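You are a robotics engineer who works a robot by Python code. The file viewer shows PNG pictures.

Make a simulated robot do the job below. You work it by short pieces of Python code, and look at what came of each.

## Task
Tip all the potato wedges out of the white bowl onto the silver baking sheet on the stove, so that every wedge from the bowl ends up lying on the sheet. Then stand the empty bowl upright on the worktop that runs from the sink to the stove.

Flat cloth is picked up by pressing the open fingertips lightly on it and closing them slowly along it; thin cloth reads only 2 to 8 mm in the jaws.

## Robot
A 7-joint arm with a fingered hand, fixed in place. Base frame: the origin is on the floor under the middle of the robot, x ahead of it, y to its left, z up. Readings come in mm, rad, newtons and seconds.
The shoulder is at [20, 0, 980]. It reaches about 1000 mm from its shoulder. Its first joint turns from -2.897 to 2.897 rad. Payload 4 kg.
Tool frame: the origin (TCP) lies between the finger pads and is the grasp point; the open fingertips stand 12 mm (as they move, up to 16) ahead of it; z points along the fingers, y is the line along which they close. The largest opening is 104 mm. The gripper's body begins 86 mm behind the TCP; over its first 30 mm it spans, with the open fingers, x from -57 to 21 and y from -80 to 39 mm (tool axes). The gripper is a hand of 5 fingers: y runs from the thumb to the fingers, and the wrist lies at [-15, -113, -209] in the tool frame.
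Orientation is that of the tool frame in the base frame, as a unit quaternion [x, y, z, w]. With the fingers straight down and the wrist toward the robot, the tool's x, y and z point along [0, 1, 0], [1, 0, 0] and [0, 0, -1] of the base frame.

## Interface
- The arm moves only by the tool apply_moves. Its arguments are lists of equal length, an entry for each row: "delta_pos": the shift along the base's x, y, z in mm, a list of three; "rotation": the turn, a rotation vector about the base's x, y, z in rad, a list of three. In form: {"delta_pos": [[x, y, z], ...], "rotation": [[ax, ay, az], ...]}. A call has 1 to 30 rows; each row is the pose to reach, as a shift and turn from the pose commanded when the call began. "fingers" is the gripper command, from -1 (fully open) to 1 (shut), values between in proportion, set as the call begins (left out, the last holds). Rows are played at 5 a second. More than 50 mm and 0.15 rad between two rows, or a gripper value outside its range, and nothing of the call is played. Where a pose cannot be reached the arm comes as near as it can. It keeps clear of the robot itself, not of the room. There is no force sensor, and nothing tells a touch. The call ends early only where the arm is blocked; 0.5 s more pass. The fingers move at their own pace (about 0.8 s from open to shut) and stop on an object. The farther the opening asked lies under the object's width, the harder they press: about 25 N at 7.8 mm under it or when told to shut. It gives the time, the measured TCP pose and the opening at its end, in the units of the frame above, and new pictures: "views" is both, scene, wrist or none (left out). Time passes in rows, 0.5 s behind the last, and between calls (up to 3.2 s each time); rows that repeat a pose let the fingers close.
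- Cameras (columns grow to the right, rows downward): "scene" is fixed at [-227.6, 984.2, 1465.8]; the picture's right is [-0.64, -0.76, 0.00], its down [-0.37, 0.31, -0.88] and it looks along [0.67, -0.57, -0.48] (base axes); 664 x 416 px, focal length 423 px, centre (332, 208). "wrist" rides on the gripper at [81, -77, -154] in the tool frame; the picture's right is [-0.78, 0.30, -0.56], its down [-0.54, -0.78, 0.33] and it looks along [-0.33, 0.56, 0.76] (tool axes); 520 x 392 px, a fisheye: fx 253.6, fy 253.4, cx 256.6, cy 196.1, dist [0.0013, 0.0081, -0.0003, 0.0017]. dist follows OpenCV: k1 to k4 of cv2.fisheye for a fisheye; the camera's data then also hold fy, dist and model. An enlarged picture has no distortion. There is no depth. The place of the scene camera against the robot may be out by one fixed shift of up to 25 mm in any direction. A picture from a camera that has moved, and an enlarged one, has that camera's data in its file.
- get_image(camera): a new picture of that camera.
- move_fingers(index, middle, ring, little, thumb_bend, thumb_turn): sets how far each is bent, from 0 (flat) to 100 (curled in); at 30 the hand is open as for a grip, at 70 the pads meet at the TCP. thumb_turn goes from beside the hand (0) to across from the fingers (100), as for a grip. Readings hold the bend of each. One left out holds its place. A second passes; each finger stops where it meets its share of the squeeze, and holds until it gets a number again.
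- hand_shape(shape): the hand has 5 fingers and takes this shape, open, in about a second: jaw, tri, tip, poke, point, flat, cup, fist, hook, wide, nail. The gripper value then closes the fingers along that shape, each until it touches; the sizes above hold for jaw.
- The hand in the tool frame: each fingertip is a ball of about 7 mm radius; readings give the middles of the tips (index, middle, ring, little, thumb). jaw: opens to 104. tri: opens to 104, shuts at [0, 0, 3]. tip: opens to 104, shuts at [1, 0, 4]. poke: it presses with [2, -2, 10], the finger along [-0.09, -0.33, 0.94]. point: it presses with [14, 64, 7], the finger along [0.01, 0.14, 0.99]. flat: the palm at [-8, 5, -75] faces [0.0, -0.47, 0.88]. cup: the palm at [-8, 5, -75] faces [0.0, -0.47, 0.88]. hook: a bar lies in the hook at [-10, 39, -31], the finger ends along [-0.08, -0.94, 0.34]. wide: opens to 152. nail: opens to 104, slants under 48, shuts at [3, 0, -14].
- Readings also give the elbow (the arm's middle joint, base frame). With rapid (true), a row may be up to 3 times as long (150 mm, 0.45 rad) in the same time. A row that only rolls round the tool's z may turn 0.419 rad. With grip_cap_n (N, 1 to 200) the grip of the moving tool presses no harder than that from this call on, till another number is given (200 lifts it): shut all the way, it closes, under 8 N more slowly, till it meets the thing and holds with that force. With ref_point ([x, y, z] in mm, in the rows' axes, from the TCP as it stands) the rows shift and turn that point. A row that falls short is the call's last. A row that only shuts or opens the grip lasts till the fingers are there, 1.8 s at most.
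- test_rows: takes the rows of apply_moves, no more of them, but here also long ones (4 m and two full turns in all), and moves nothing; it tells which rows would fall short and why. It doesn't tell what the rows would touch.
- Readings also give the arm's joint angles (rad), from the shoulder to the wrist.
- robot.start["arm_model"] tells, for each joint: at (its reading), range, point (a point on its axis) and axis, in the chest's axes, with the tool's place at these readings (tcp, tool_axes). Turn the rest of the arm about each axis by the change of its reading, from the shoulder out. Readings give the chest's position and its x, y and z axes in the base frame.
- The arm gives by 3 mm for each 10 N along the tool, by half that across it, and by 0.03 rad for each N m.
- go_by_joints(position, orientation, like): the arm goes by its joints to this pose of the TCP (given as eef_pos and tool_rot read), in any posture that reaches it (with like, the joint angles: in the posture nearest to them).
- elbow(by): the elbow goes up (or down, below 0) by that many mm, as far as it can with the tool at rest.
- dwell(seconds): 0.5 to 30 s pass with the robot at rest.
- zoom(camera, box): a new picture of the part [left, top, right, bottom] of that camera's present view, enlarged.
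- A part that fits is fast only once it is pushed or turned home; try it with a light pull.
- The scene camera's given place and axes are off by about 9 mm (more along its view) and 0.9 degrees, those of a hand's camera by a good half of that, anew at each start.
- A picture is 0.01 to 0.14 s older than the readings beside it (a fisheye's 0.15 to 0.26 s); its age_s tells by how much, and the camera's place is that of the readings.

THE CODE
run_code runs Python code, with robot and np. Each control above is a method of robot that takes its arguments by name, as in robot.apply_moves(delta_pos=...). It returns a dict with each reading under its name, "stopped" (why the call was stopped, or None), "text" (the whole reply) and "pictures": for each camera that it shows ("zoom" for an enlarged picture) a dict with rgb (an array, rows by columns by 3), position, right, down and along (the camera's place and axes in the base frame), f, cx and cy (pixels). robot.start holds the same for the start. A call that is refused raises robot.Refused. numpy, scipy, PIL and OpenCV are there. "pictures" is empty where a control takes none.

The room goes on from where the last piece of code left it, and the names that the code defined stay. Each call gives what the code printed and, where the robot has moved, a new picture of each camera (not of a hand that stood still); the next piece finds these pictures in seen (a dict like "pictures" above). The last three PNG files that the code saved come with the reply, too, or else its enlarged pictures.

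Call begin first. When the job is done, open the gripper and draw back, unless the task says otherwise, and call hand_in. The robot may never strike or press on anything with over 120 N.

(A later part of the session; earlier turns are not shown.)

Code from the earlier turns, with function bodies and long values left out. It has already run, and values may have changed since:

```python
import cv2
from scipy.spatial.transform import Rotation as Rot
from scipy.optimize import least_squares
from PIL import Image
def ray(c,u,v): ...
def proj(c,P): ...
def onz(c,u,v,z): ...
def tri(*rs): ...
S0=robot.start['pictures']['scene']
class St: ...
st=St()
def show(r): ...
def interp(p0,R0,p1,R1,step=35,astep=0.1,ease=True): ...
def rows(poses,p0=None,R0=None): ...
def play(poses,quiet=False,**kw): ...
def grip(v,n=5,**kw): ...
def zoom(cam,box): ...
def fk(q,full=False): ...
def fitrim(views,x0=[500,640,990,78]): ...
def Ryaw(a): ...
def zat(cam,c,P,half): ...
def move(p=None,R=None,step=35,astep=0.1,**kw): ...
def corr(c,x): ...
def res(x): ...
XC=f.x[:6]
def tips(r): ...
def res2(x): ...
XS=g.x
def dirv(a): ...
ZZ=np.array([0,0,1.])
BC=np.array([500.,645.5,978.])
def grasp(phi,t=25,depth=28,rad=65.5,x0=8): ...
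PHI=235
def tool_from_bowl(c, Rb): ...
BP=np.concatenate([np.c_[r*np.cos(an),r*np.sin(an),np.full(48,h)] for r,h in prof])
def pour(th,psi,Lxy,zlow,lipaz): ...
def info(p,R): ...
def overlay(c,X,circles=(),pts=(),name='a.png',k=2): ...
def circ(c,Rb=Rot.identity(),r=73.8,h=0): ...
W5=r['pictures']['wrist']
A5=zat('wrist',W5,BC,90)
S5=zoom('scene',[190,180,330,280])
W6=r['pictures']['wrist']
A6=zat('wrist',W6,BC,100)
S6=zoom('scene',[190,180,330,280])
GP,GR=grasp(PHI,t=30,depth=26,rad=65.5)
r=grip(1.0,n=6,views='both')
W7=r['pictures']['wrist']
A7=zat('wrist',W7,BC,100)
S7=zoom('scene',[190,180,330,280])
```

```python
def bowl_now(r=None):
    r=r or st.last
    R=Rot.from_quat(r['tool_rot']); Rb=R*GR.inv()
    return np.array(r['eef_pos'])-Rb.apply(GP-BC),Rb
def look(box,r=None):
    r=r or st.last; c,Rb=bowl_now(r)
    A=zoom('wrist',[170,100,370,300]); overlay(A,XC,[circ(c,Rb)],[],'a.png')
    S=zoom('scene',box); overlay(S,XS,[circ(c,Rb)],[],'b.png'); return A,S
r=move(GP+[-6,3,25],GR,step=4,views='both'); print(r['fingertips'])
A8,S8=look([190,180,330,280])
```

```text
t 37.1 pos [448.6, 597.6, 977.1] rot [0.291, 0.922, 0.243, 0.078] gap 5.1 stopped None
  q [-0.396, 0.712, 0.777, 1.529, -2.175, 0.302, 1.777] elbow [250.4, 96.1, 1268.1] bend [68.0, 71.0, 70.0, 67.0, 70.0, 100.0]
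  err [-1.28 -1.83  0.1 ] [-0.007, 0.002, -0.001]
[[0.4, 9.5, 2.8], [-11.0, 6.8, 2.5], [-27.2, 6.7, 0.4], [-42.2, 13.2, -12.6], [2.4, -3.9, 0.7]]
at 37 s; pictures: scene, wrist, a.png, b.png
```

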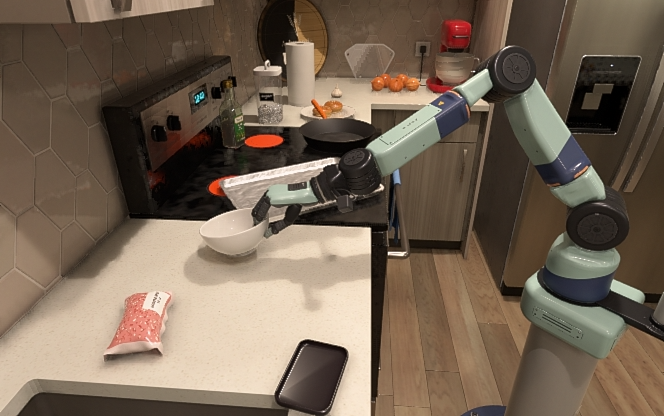

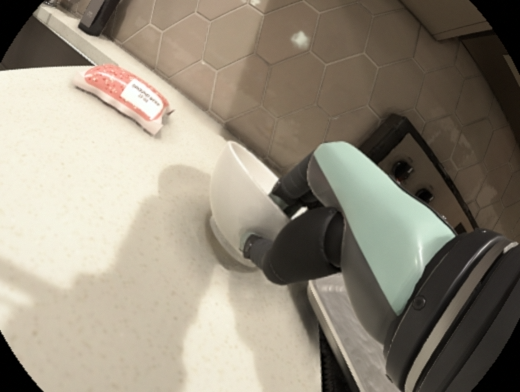

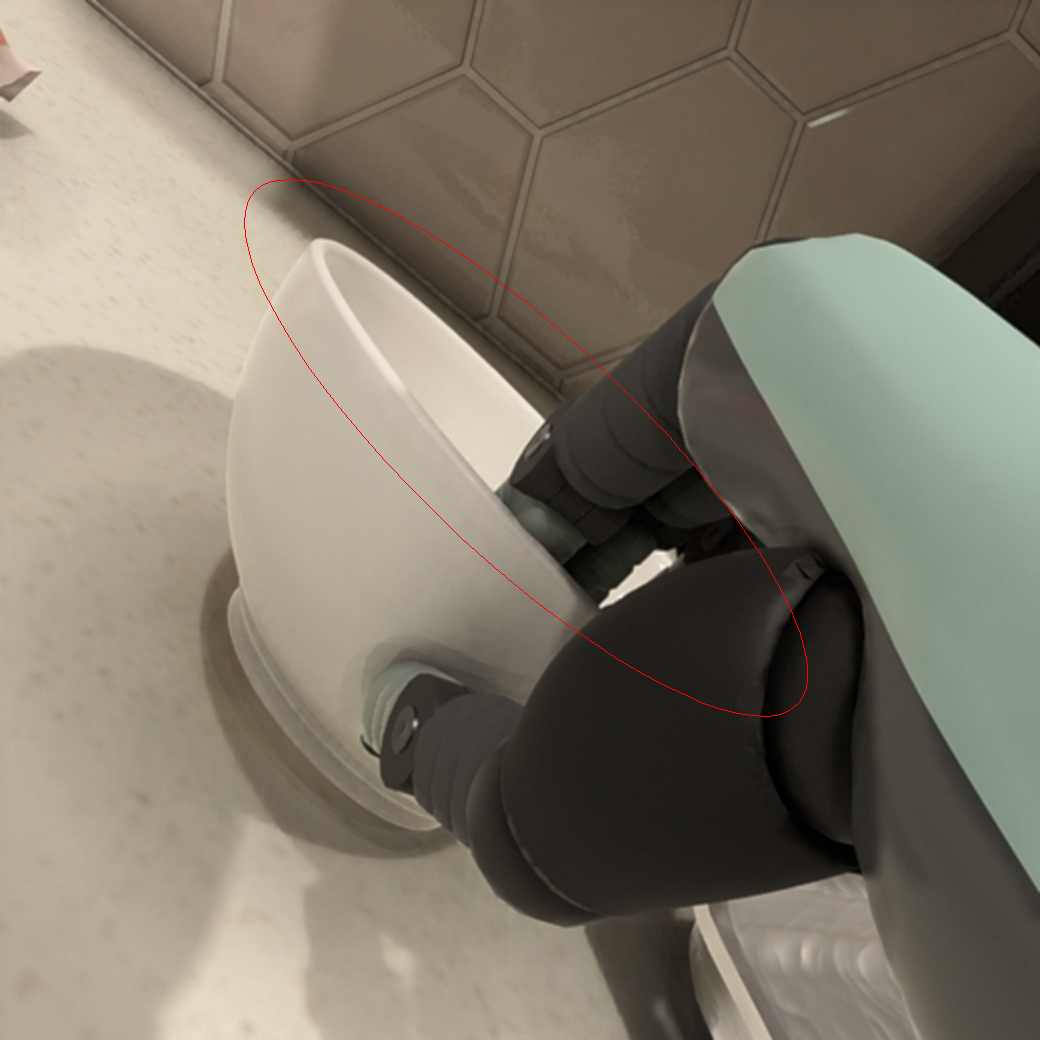

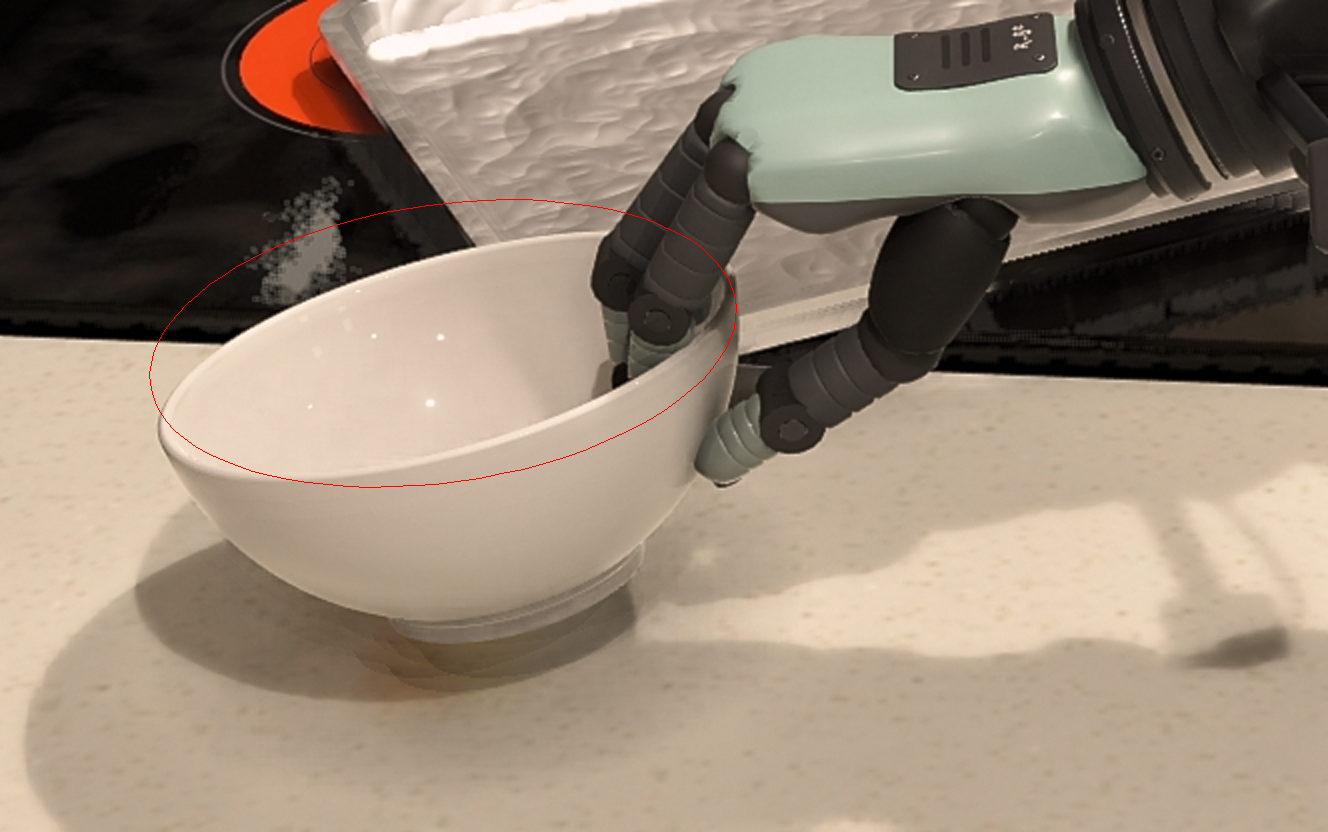

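```python
def fitbowl(obs,c0,Rb0):
    # obs: list of (corrected cam, pixel pts)
    def res(x):
        Rb=Rot.from_rotvec([x[3],x[4],0])*Rb0; P=circ(c0+x[:3],Rb)
        a=np.linspace(0,2*np.pi,720); P=c0+x[:3]+Rb.apply(np.c_[73.8*np.cos(a),73.8*np.sin(a),np.zeros(720)])
        r=[]
        for c,pts in obs:
            U=proj(c,P); sc=np.linalg.norm(c0-c['position'])/c['f']
            for uv in pts:
                i=np.argmin(np.linalg.norm(U-uv,axis=1)); t=U[(i+1)%719]-U[i-1 if i else -2]; t/=np.linalg.norm(t)
                d=np.array(uv)-U[i]; r.append((t[0]*d[1]-t[1]*d[0])*sc)
        return np.r_[r,x[:3]*0.02]
    f=least_squares(res,np.zeros(5),x_scale=[1,1,1,.01,.01],diff_step=None)
    return c0+f.x[:3],Rot.from_rotvec([f.x[3],f.x[4],0])*Rb0,f.fun
h=lambda L:[(u/2,v/2) for u,v in L]
c0,Rb0=bowl_now()
cB,RB,e=fitbowl([(corr(A8,XC),h([(322,244),(322,275),(345,318),(400,388),(450,445),(495,492),(365,268),(420,313),(480,365),(540,418)])),
                 (corr(S8,XS),h([(164,425),(190,380),(260,328),(350,283),(450,251),(550,235),(200,467),(280,479),(400,468),(500,440),(600,398),(680,350),(731,285)]))],c0,Rb0)
print(cB,np.degrees(RB.as_rotvec()),RB.apply(ZZ),e.round(1)); print('lowest',(cB+RB.apply(BP))[:,2].min())
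r=move(st.p+[0,0,15],step=4); print(r['fingertips'])
A9=zoom('wrist',[170,100,370,300])
r=robot.dwell(seconds=4); st.last=r; print(r['fingertips'],r['finger_gap'])
A10=zoom('wrist',[170,100,370,300])
Image.fromarray(np.hstack([A8['rgb'],A9['rgb'],A10['rgb']])).save('a.png')
```

```text
[501.78 642.03 993.2 ] [-4.55 11.52 -0.03] [0.2  0.08 0.98] [-1.6 -1.6 -0.4 -0.1 -0.2 -0.4 -0.5 -0.3  0.2  1.1  0.9  0.4 -0.   0.3  0.  -0.9  0.1 -0.   0.6  0.4  0.2  0.6  1.1  0.2 -0.1 -0.2]
lowest 917.7477948077021
t 38.8 pos [449.4, 597.9, 990.7] rot [0.291, 0.922, 0.243, 0.078] gap 4.5 stopped None
  q [-0.419, 0.677, 0.74, 1.517, -2.087, 0.272, 1.724] elbow [237.7, 95.8, 1274.3] bend [68.0, 71.0, 70.0, 69.0, 69.0, 100.0]
  err [-0.48 -1.53 -1.3 ] [-0.007, 0.002, -0.001]
[[1.5, 9.7, 2.7], [-10.5, 5.9, 2.4], [-28.3, 6.6, 0.4], [-43.0, 11.7, -11.6], [2.4, -3.9, 0.7]]
[[4.6, 9.9, 4.0], [-10.5, 5.9, 2.4], [-28.2, 4.8, -0.4], [-41.2, 10.8, -12.4], [0.0, -5.2, 1.2]] 4.3
at 43 s; pictures: scene, wrist, a.png
```

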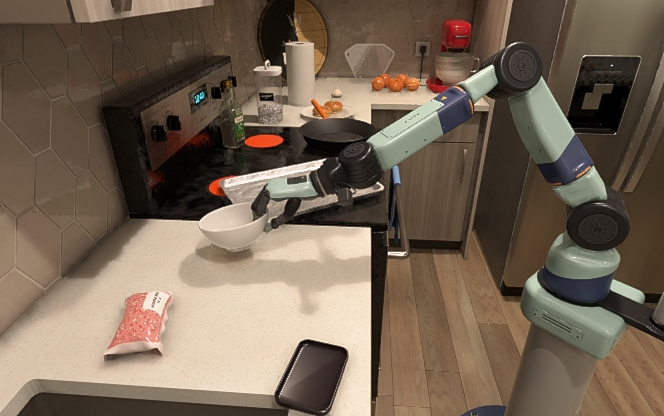

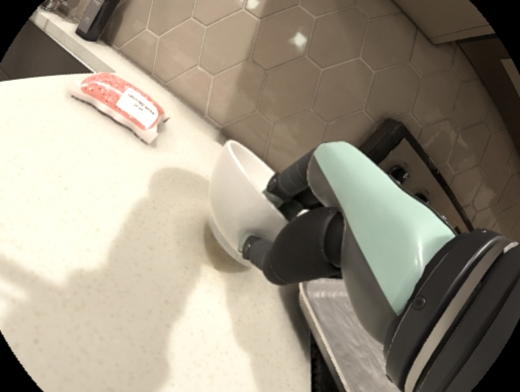

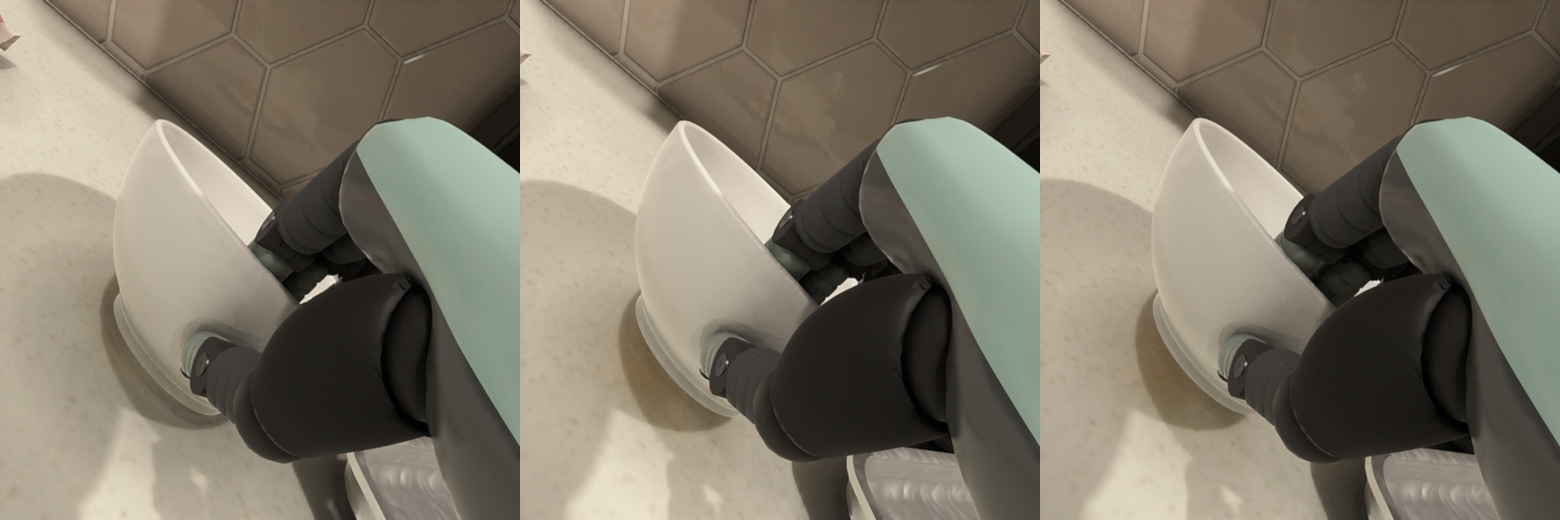

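```python
R8=Rot.from_quat([0.291,0.922,0.243,0.078]); p8=np.array([448.6,597.6,977.1])
cT=R8.inv().apply(cB-p8); RT=R8.inv()*RB     # bowl in the tool frame
def tool_from_bowl(c,Rb):
    R=Rb*RT.inv(); return c-R.apply(cT),R
def bowl_now(r=None):
    r=r or st.last; R=Rot.from_quat(r['tool_rot']); return np.array(r['eef_pos'])+R.apply(cT),R*RT
PSI=108; LIP=PHI-152
def ppose(th):
    L=np.array([655,335.])-dirv(PSI)[:2]*np.interp(th,[80,130],[0,35])
    return tool_from_bowl(*pour(th,PSI,L,np.interp(th,[10,45,70],[985,960,947]),LIP))
ps=[(st.p+[0,0,65],st.R)]
for th in (12,30,45,60,75,90,105,120,135,145):
    p,R=ppose(th); ps.append((p,R)); print(th,info(p,R))
print(robot.test_rows(**rows(ps))['text'])
r=move(st.p+[0,0,65],step=12)
r=move(*ppose(12),step=18,astep=0.04,views='both'); print(r['fingertips'])
A,S=look([220,110,400,240])
```

```text
12 tcp [ 653.  201. 1040.] wrist [ 610.    5. 1167.] d 619 cam [ 533.   76. 1117.]
30 tcp [ 652.  206. 1046.] wrist [ 593.   55. 1221.] d 624 cam [ 522.  107. 1145.]
45 tcp [ 648.  219. 1046.] wrist [ 574.  115. 1247.] d 626 cam [ 510.  146. 1155.]
60 tcp [ 641.  239. 1053.] wrist [ 550.  187. 1267.] d 631 cam [ 494.  193. 1165.]
75 tcp [ 633.  264. 1060.] wrist [ 525.  266. 1272.] d 641 cam [ 477.  246. 1168.]
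90 tcp [ 626.  287. 1071.] wrist [ 501.  340. 1267.] d 655 cam [ 461.  295. 1167.]
105 tcp [ 619.  308. 1074.] wrist [ 479.  406. 1240.] d 666 cam [ 447.  338. 1152.]
120 tcp [ 612.  329. 1069.] wrist [ 461.  464. 1194.] d 675 cam [ 435.  375. 1123.]
135 tcp [ 605.  351. 1056.] wrist [ 445.  511. 1131.] d 682 cam [ 425.  408. 1082.]
145 tcp [ 599.  368. 1042.] wrist [ 437.  538. 1082.] d 688 cam [ 418.  427. 1050.]
every row is in reach
fingertips at the last pose, as now bent (base frame): [[601.0, 360.0, 1034.0], [609.0, 374.0, 1039.0], [619.0, 387.0, 1043.0], [623.0, 405.0, 1036.0], [596.0, 367.0, 1047.0]]
t 45.9 pos [449.7, 599.8, 1056.7] rot [0.291, 0.922, 0.242, 0.078] gap 4.4 stopped None
  q [-0.499, 0.559, 0.618, 1.436, -1.412, 0.197, 1.148] elbow [201.1, 96.6, 1301.5] bend [69.0, 71.0, 70.0, 68.0, 69.0, 100.0]
  err [-0.18  0.37 -0.3 ] [-0.009, 0.003, -0.001]
t 52.7 pos [653.9, 201.5, 1040.7] rot [0.048, 0.961, 0.239, 0.127] gap 3.9 stopped None
  q [0.6, 1.454, 1.943, 1.248, -0.866, 1.014, -0.96] elbow [331.8, -212.0, 1022.7] bend [70.0, 71.0, 71.0, 69.0, 69.0, 100.0]
  err [0.59 0.31 0.95] [-0.005, -0.004, -0.004]
[[7.3, 8.7, 3.2], [-10.8, 5.9, 2.4], [-28.2, 5.7, 0.3], [-42.5, 10.1, -10.8], [1.6, -5.5, 1.8]]
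at 53 s; pictures: scene, wrist, a.png, b.png
```

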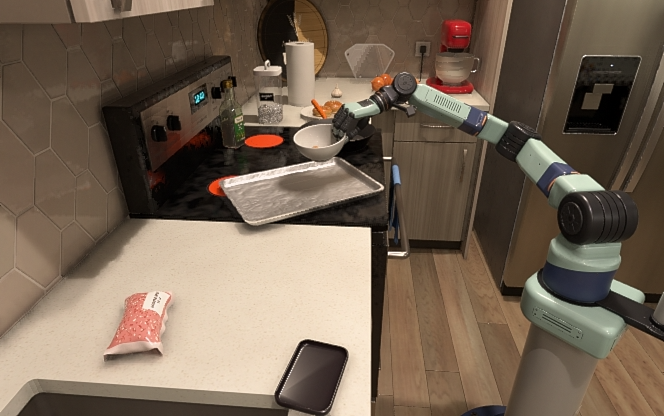

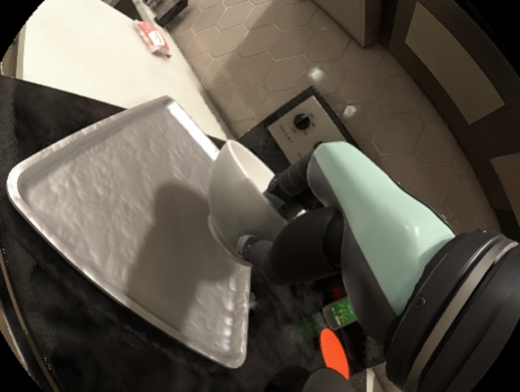

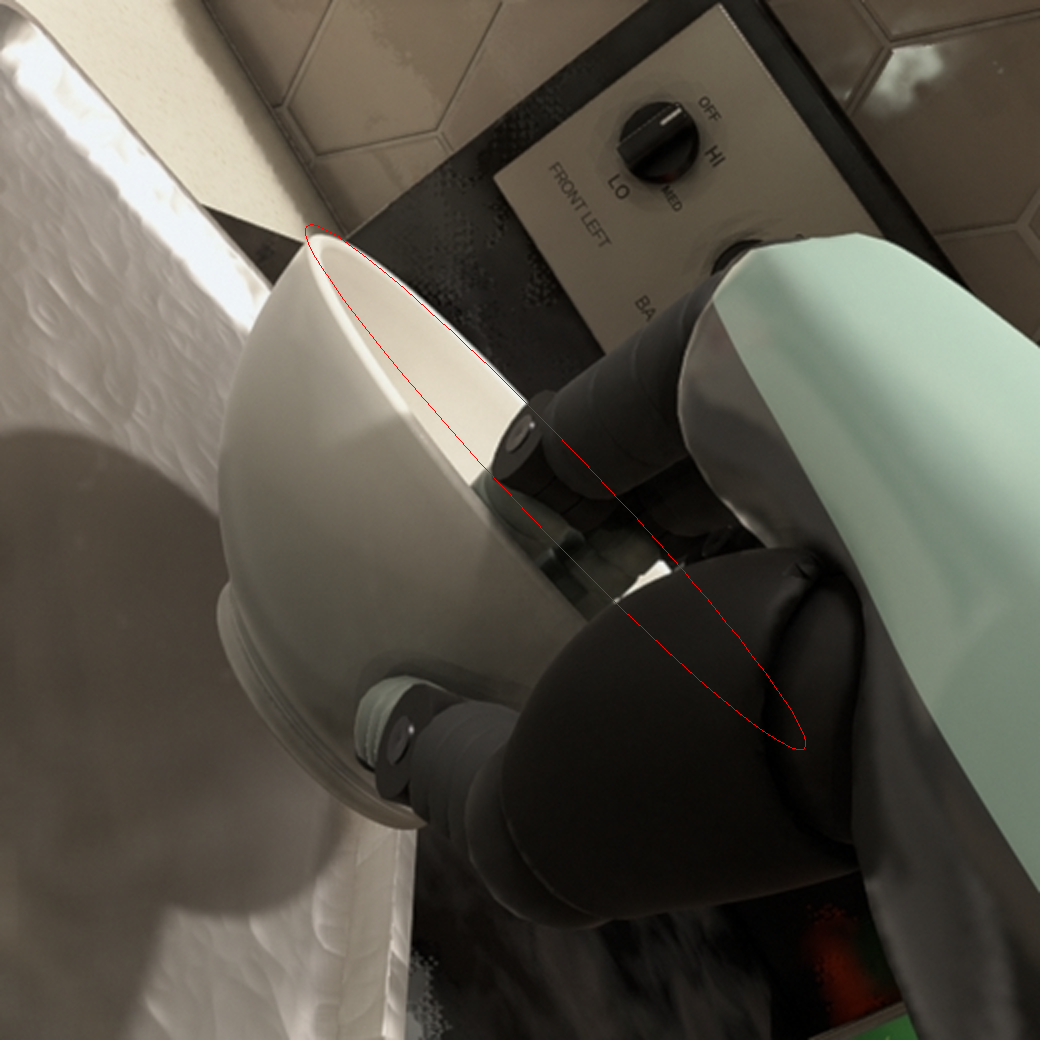

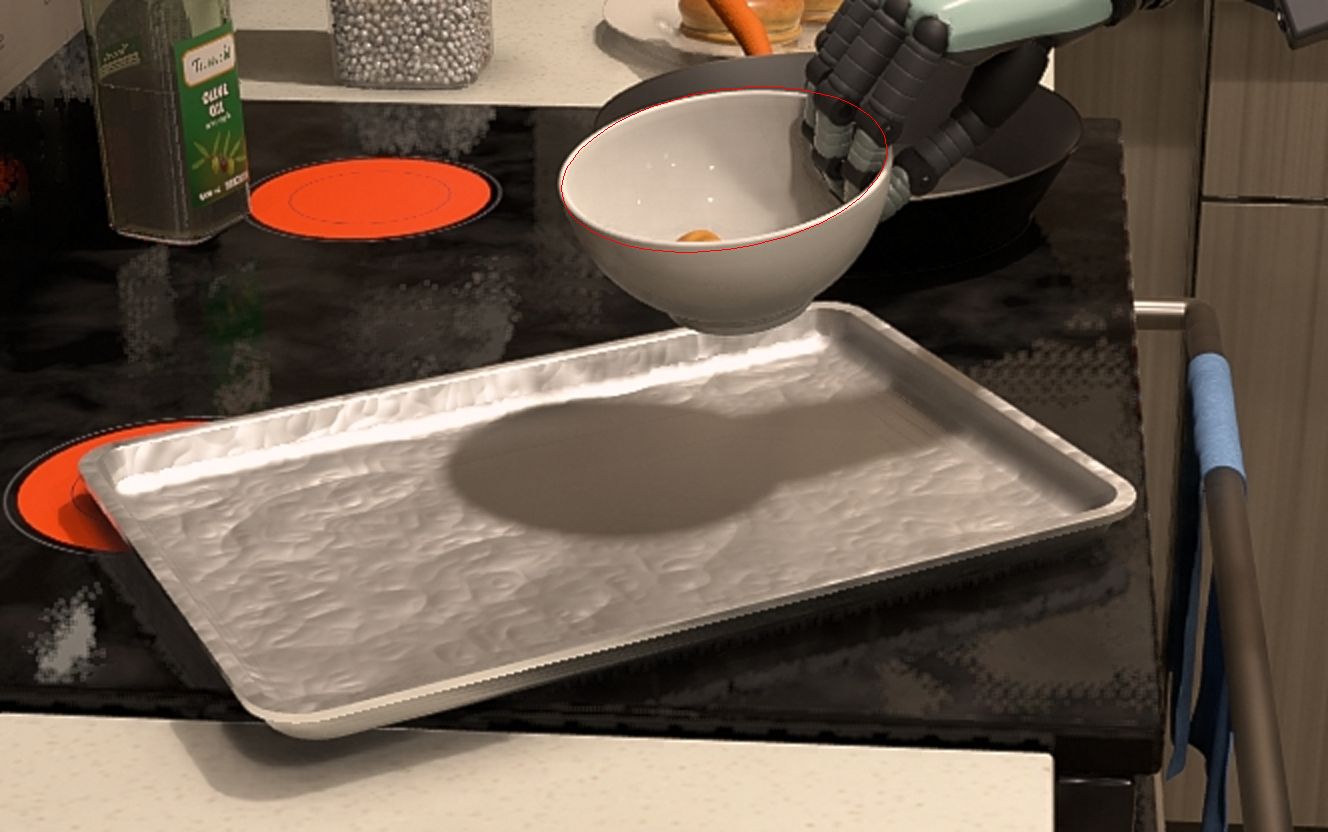

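```python
print('fridge foot',onz(corr(S0,XS),502,295,0),onz(corr(S0,XS),660,305,0))
st.th=12
def tip(th,dth=2.0,**kw):
    n=int(np.ceil(abs(th-st.th)/dth)); w=np.r_[0.4,np.ones(max(n-1,0)),0.4]; ts=st.th+(th-st.th)*np.cumsum(w)/w.sum()
    r=play([ppose(t) for t in ts],**kw); st.th=th; return r
r=tip(55,2.2,views='both'); print(r['fingertips'])
A,S=look([220,110,400,240])
```

```text
fridge foot [ 524.   -799.01    0.  ] [  -31.98 -1331.35     0.  ]
t 57.2 pos [643.4, 231.5, 1049.4] rot [-0.028, 0.964, -0.102, 0.243] gap 3.8 stopped None
  q [0.389, 1.068, 1.674, 1.201, -1.145, 1.215, -0.89] elbow [329.4, -124.9, 1164.8] bend [70.0, 71.0, 70.0, 69.0, 69.0, 100.0]
  err [-0.13  0.24 -0.78] [0.005, -0.004, 0.003]
[[7.3, 8.7, 3.2], [-10.0, 5.7, 3.2], [-27.5, 6.4, 0.6], [-40.4, 10.7, -12.6], [2.5, -5.6, 2.1]]
at 57 s; pictures: scene, wrist, a.png, b.png
```

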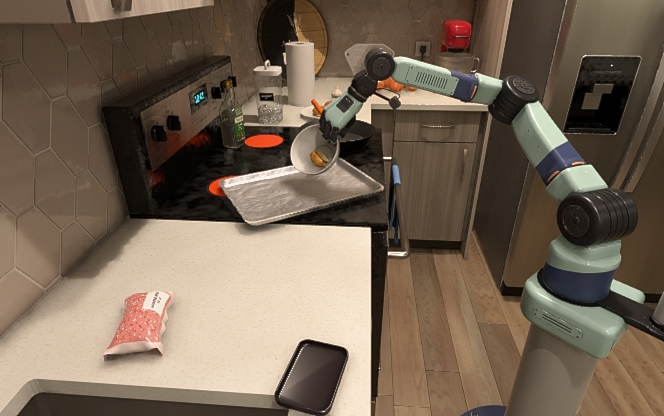

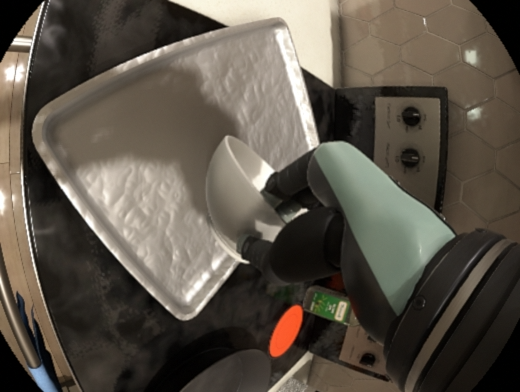

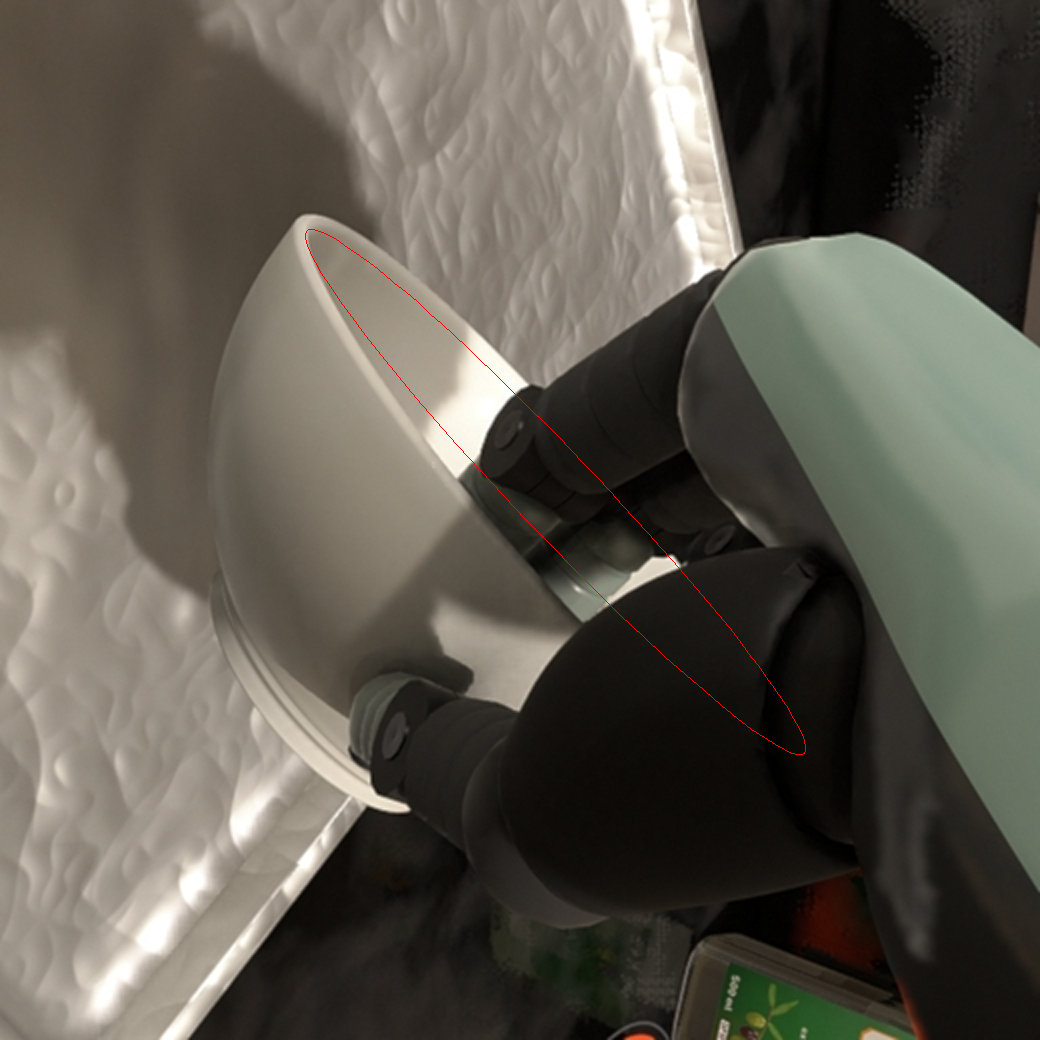

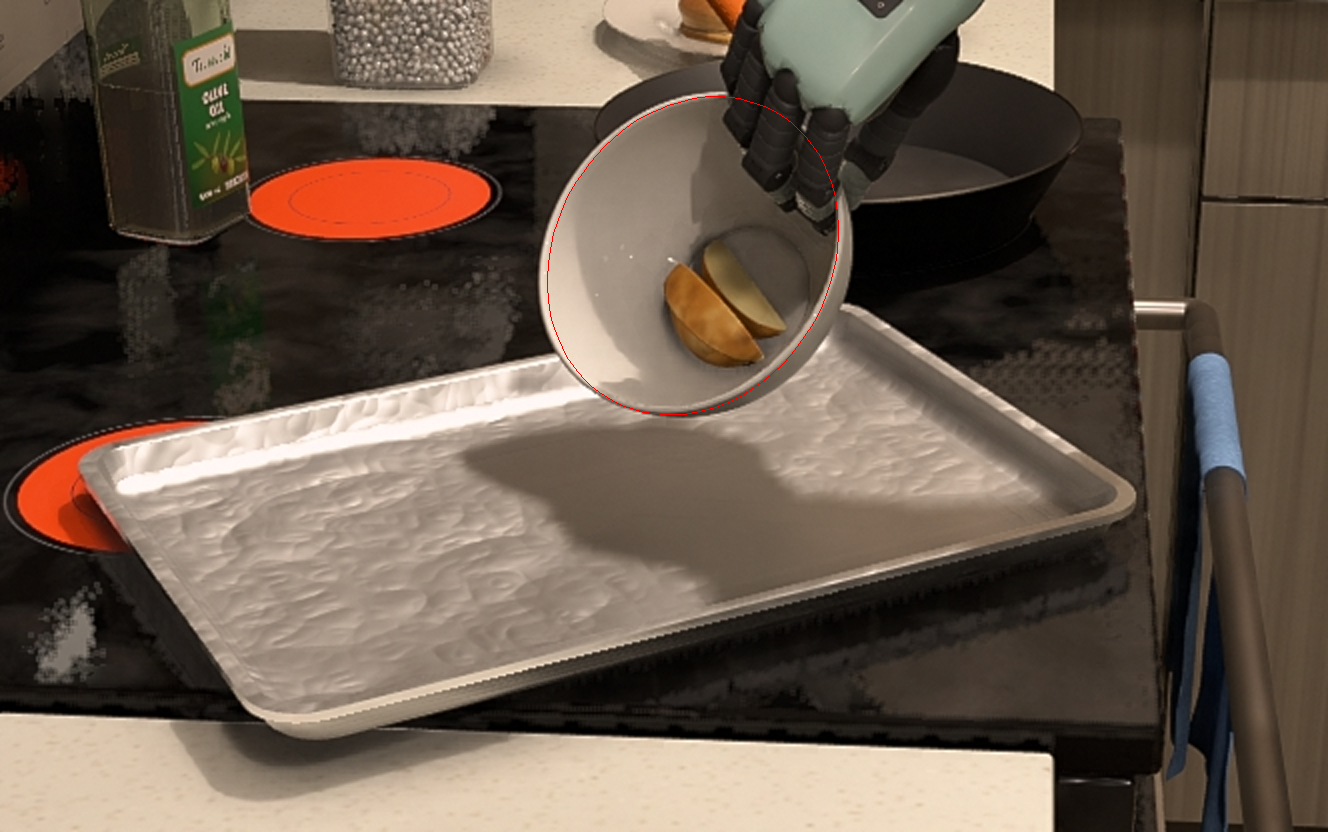

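```python
r=tip(82,1.8,views='both'); print(r['fingertips'])
A,S=look([220,110,400,240])
```

```text
t 60.8 pos [629.2, 276.2, 1066.2] rot [-0.074, 0.896, -0.318, 0.302] gap 3.9 stopped None
  q [0.07, 0.922, 1.421, 1.105, -1.347, 1.415, -0.878] elbow [320.2, -21.6, 1208.9] bend [70.0, 71.0, 70.0, 69.0, 69.0, 100.0]
  err [0.2  0.21 0.57] [-0.001, -0.007, 0.006]
[[7.3, 8.7, 3.2], [-10.6, 6.2, 3.0], [-27.2, 5.9, 0.2], [-42.2, 10.8, -12.3], [2.5, -5.2, 2.1]]
at 61 s; pictures: scene, wrist, a.png, b.png
```

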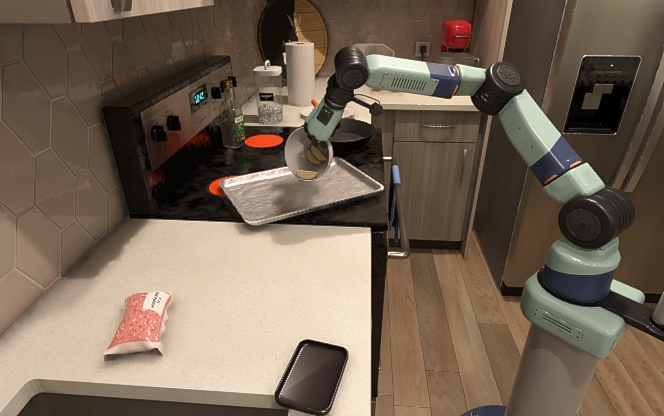

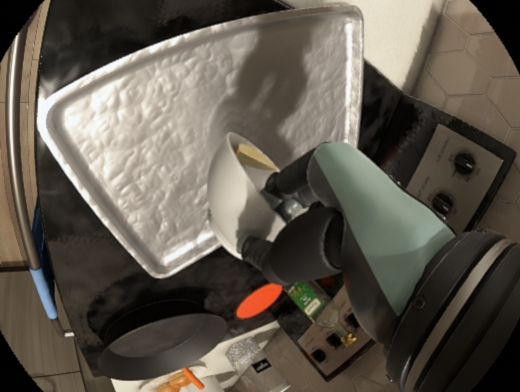

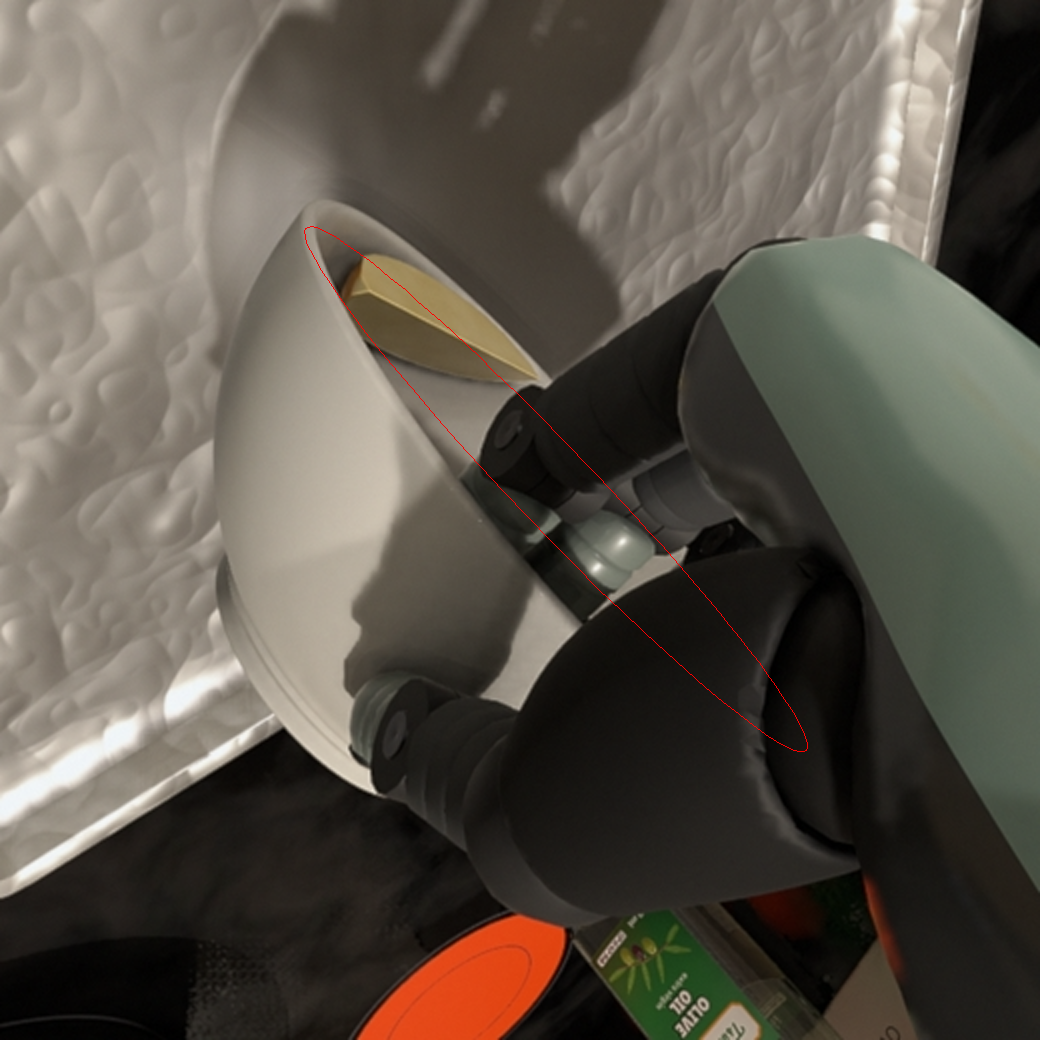

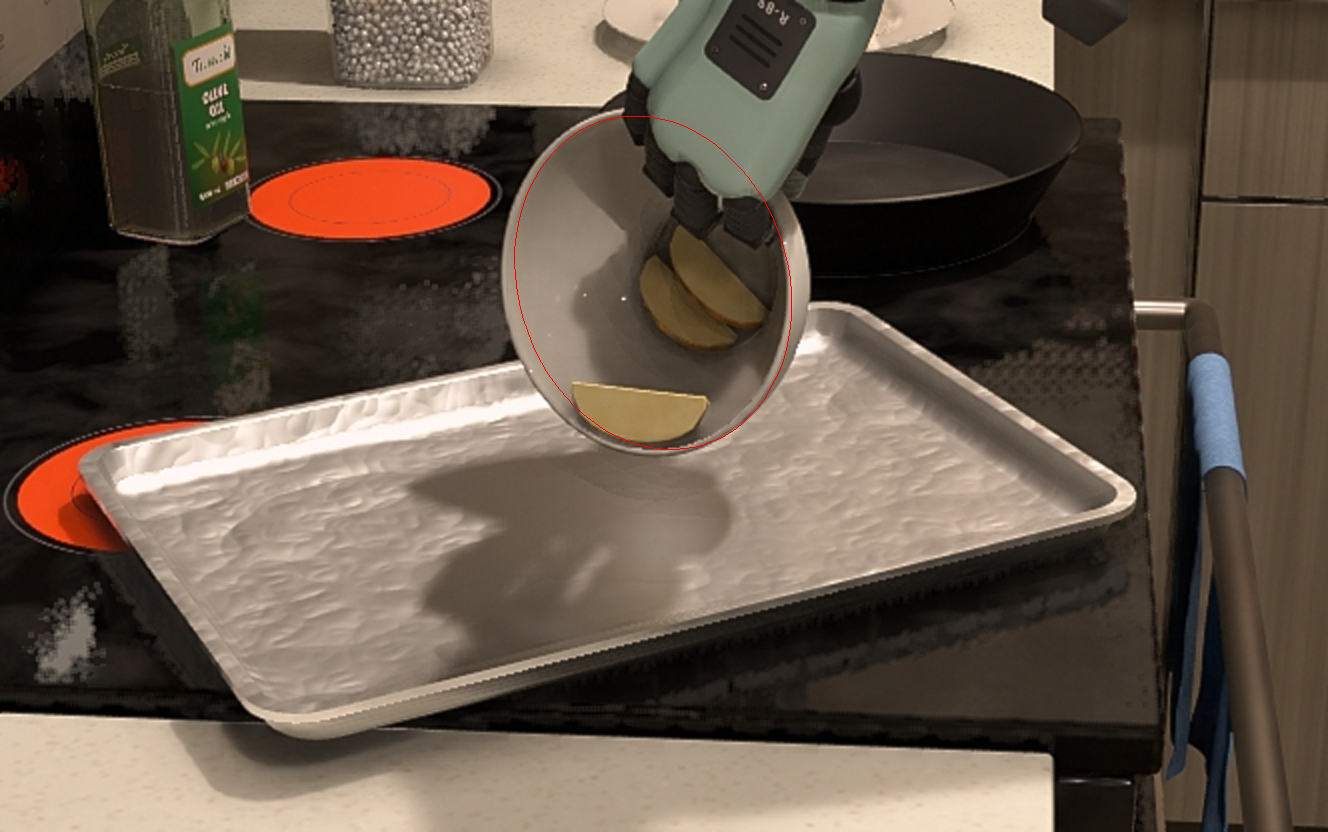

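```python
r=tip(100,1.2,views='both'); print(r['fingertips'])
A,S=look([220,110,400,240])
```

```text
t 64.2 pos [620.2, 300.6, 1074.2] rot [-0.101, 0.824, -0.449, 0.33] gap 4.0 stopped None
  q [-0.15, 0.909, 1.25, 1.033, -1.508, 1.562, -0.92] elbow [316.0, 46.1, 1213.6] bend [70.0, 71.0, 70.0, 69.0, 69.0, 100.0]
  err [-0.73 -0.22  0.17] [0.004, -0.004, 0.005]
[[7.3, 8.7, 3.2], [-10.6, 6.2, 3.0], [-26.9, 7.2, -0.3], [-40.4, 11.7, -12.4], [2.5, -5.2, 2.1]]
at 64 s; pictures: scene, wrist, a.png, b.png
```

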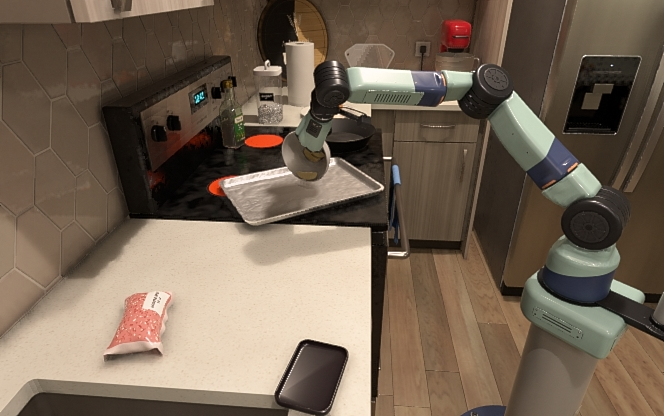

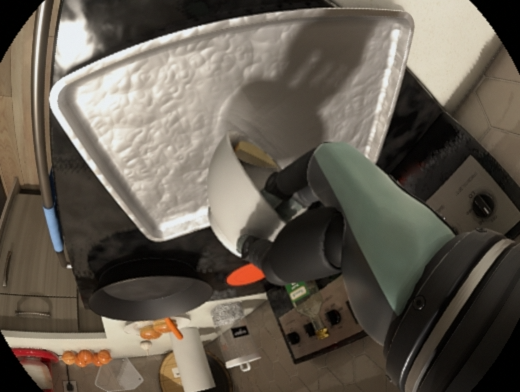

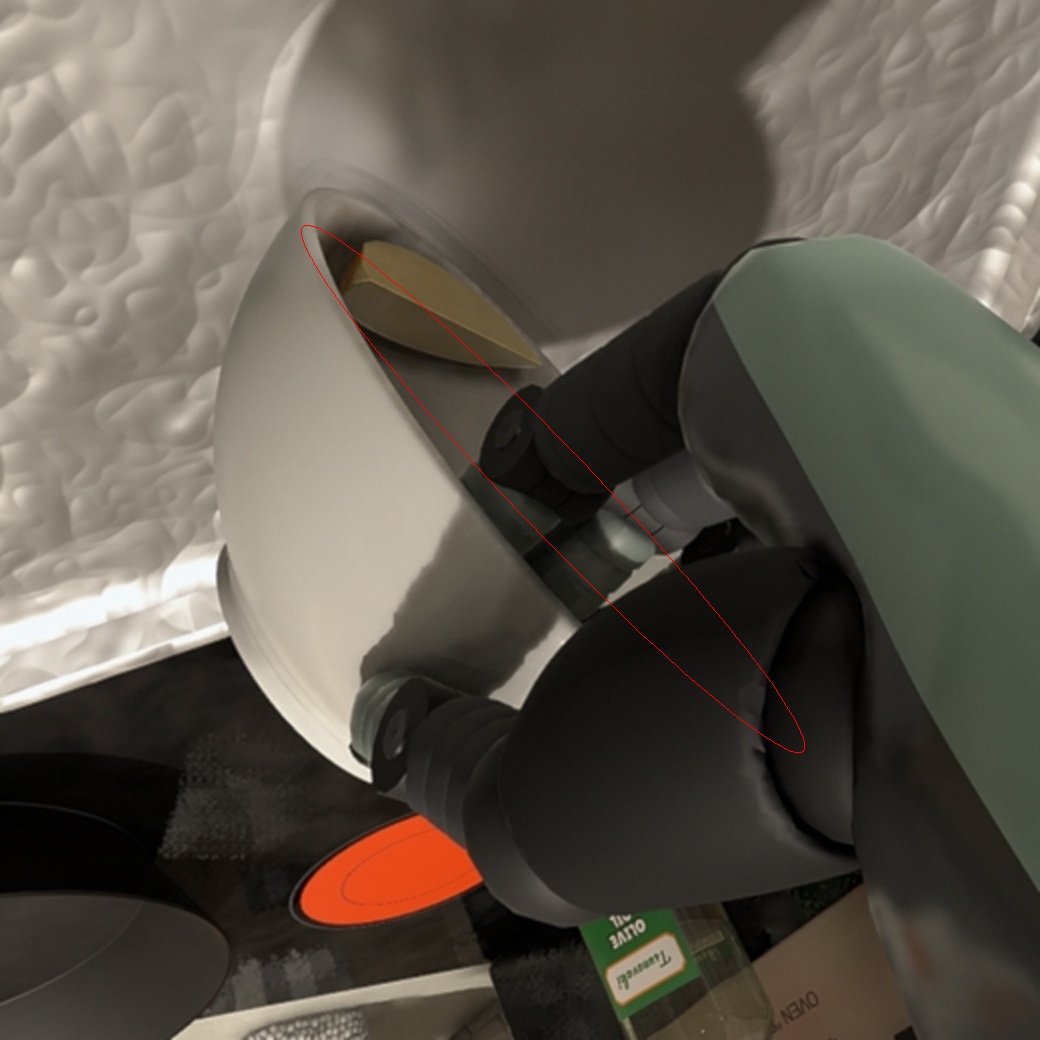

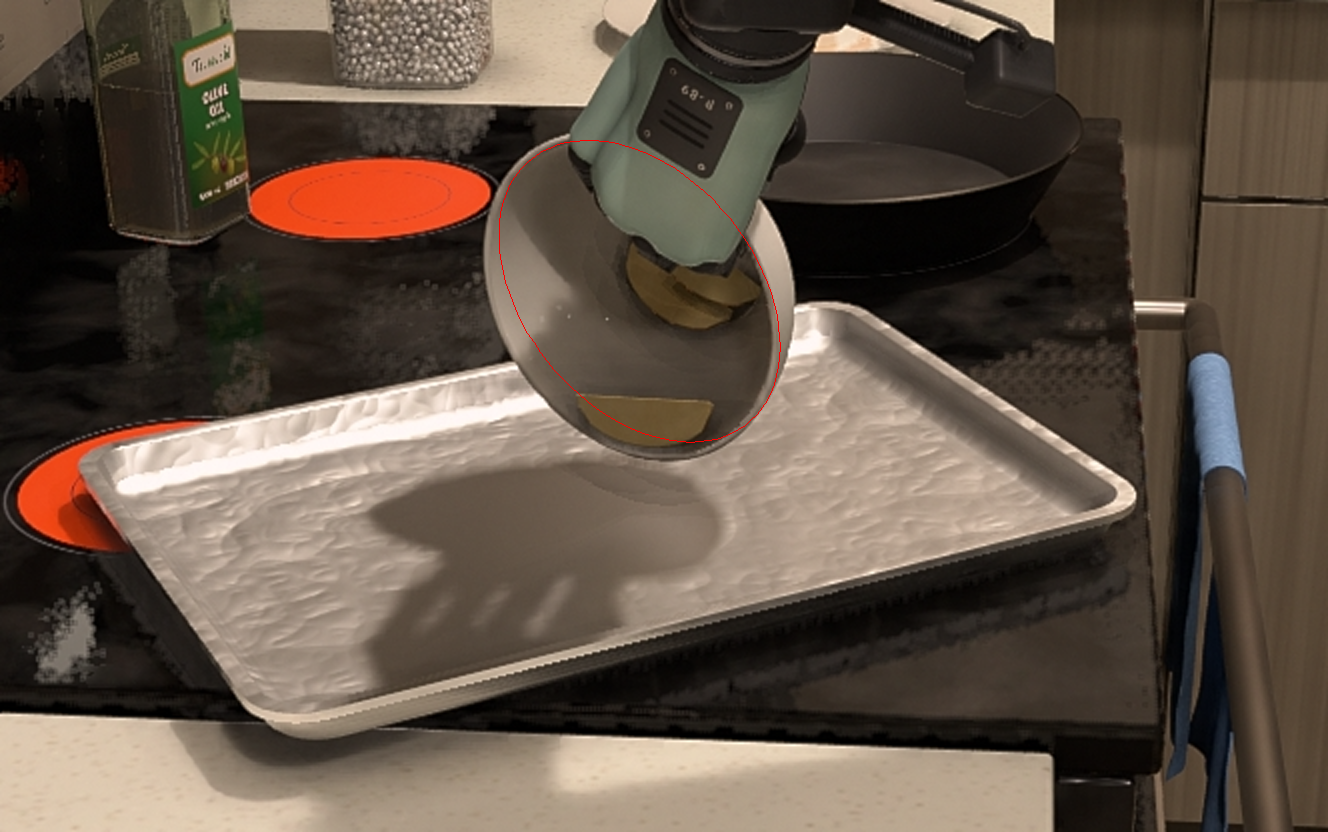

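```python
r=tip(116,1.2,views='both'); print(r['fingertips'])
A,S=look([220,110,400,240])
```

```text
t 67.7 pos [611.7, 324.0, 1071.9] rot [-0.126, 0.741, -0.56, 0.348] gap 4.2 stopped None
  q [-0.337, 0.937, 1.073, 0.981, -1.641, 1.67, -0.972] elbow [311.4, 101.2, 1203.3] bend [70.0, 70.0, 70.0, 68.0, 69.0, 100.0]
  err [-1.82  0.37  0.62] [-0.003, -0.001, 0.007]
[[8.7, 9.3, 2.9], [-11.0, 7.4, 3.0], [-27.3, 7.9, 0.4], [-40.2, 13.1, -12.0], [2.8, -4.1, 1.5]]
at 68 s; pictures: scene, wrist, a.png, b.png
```

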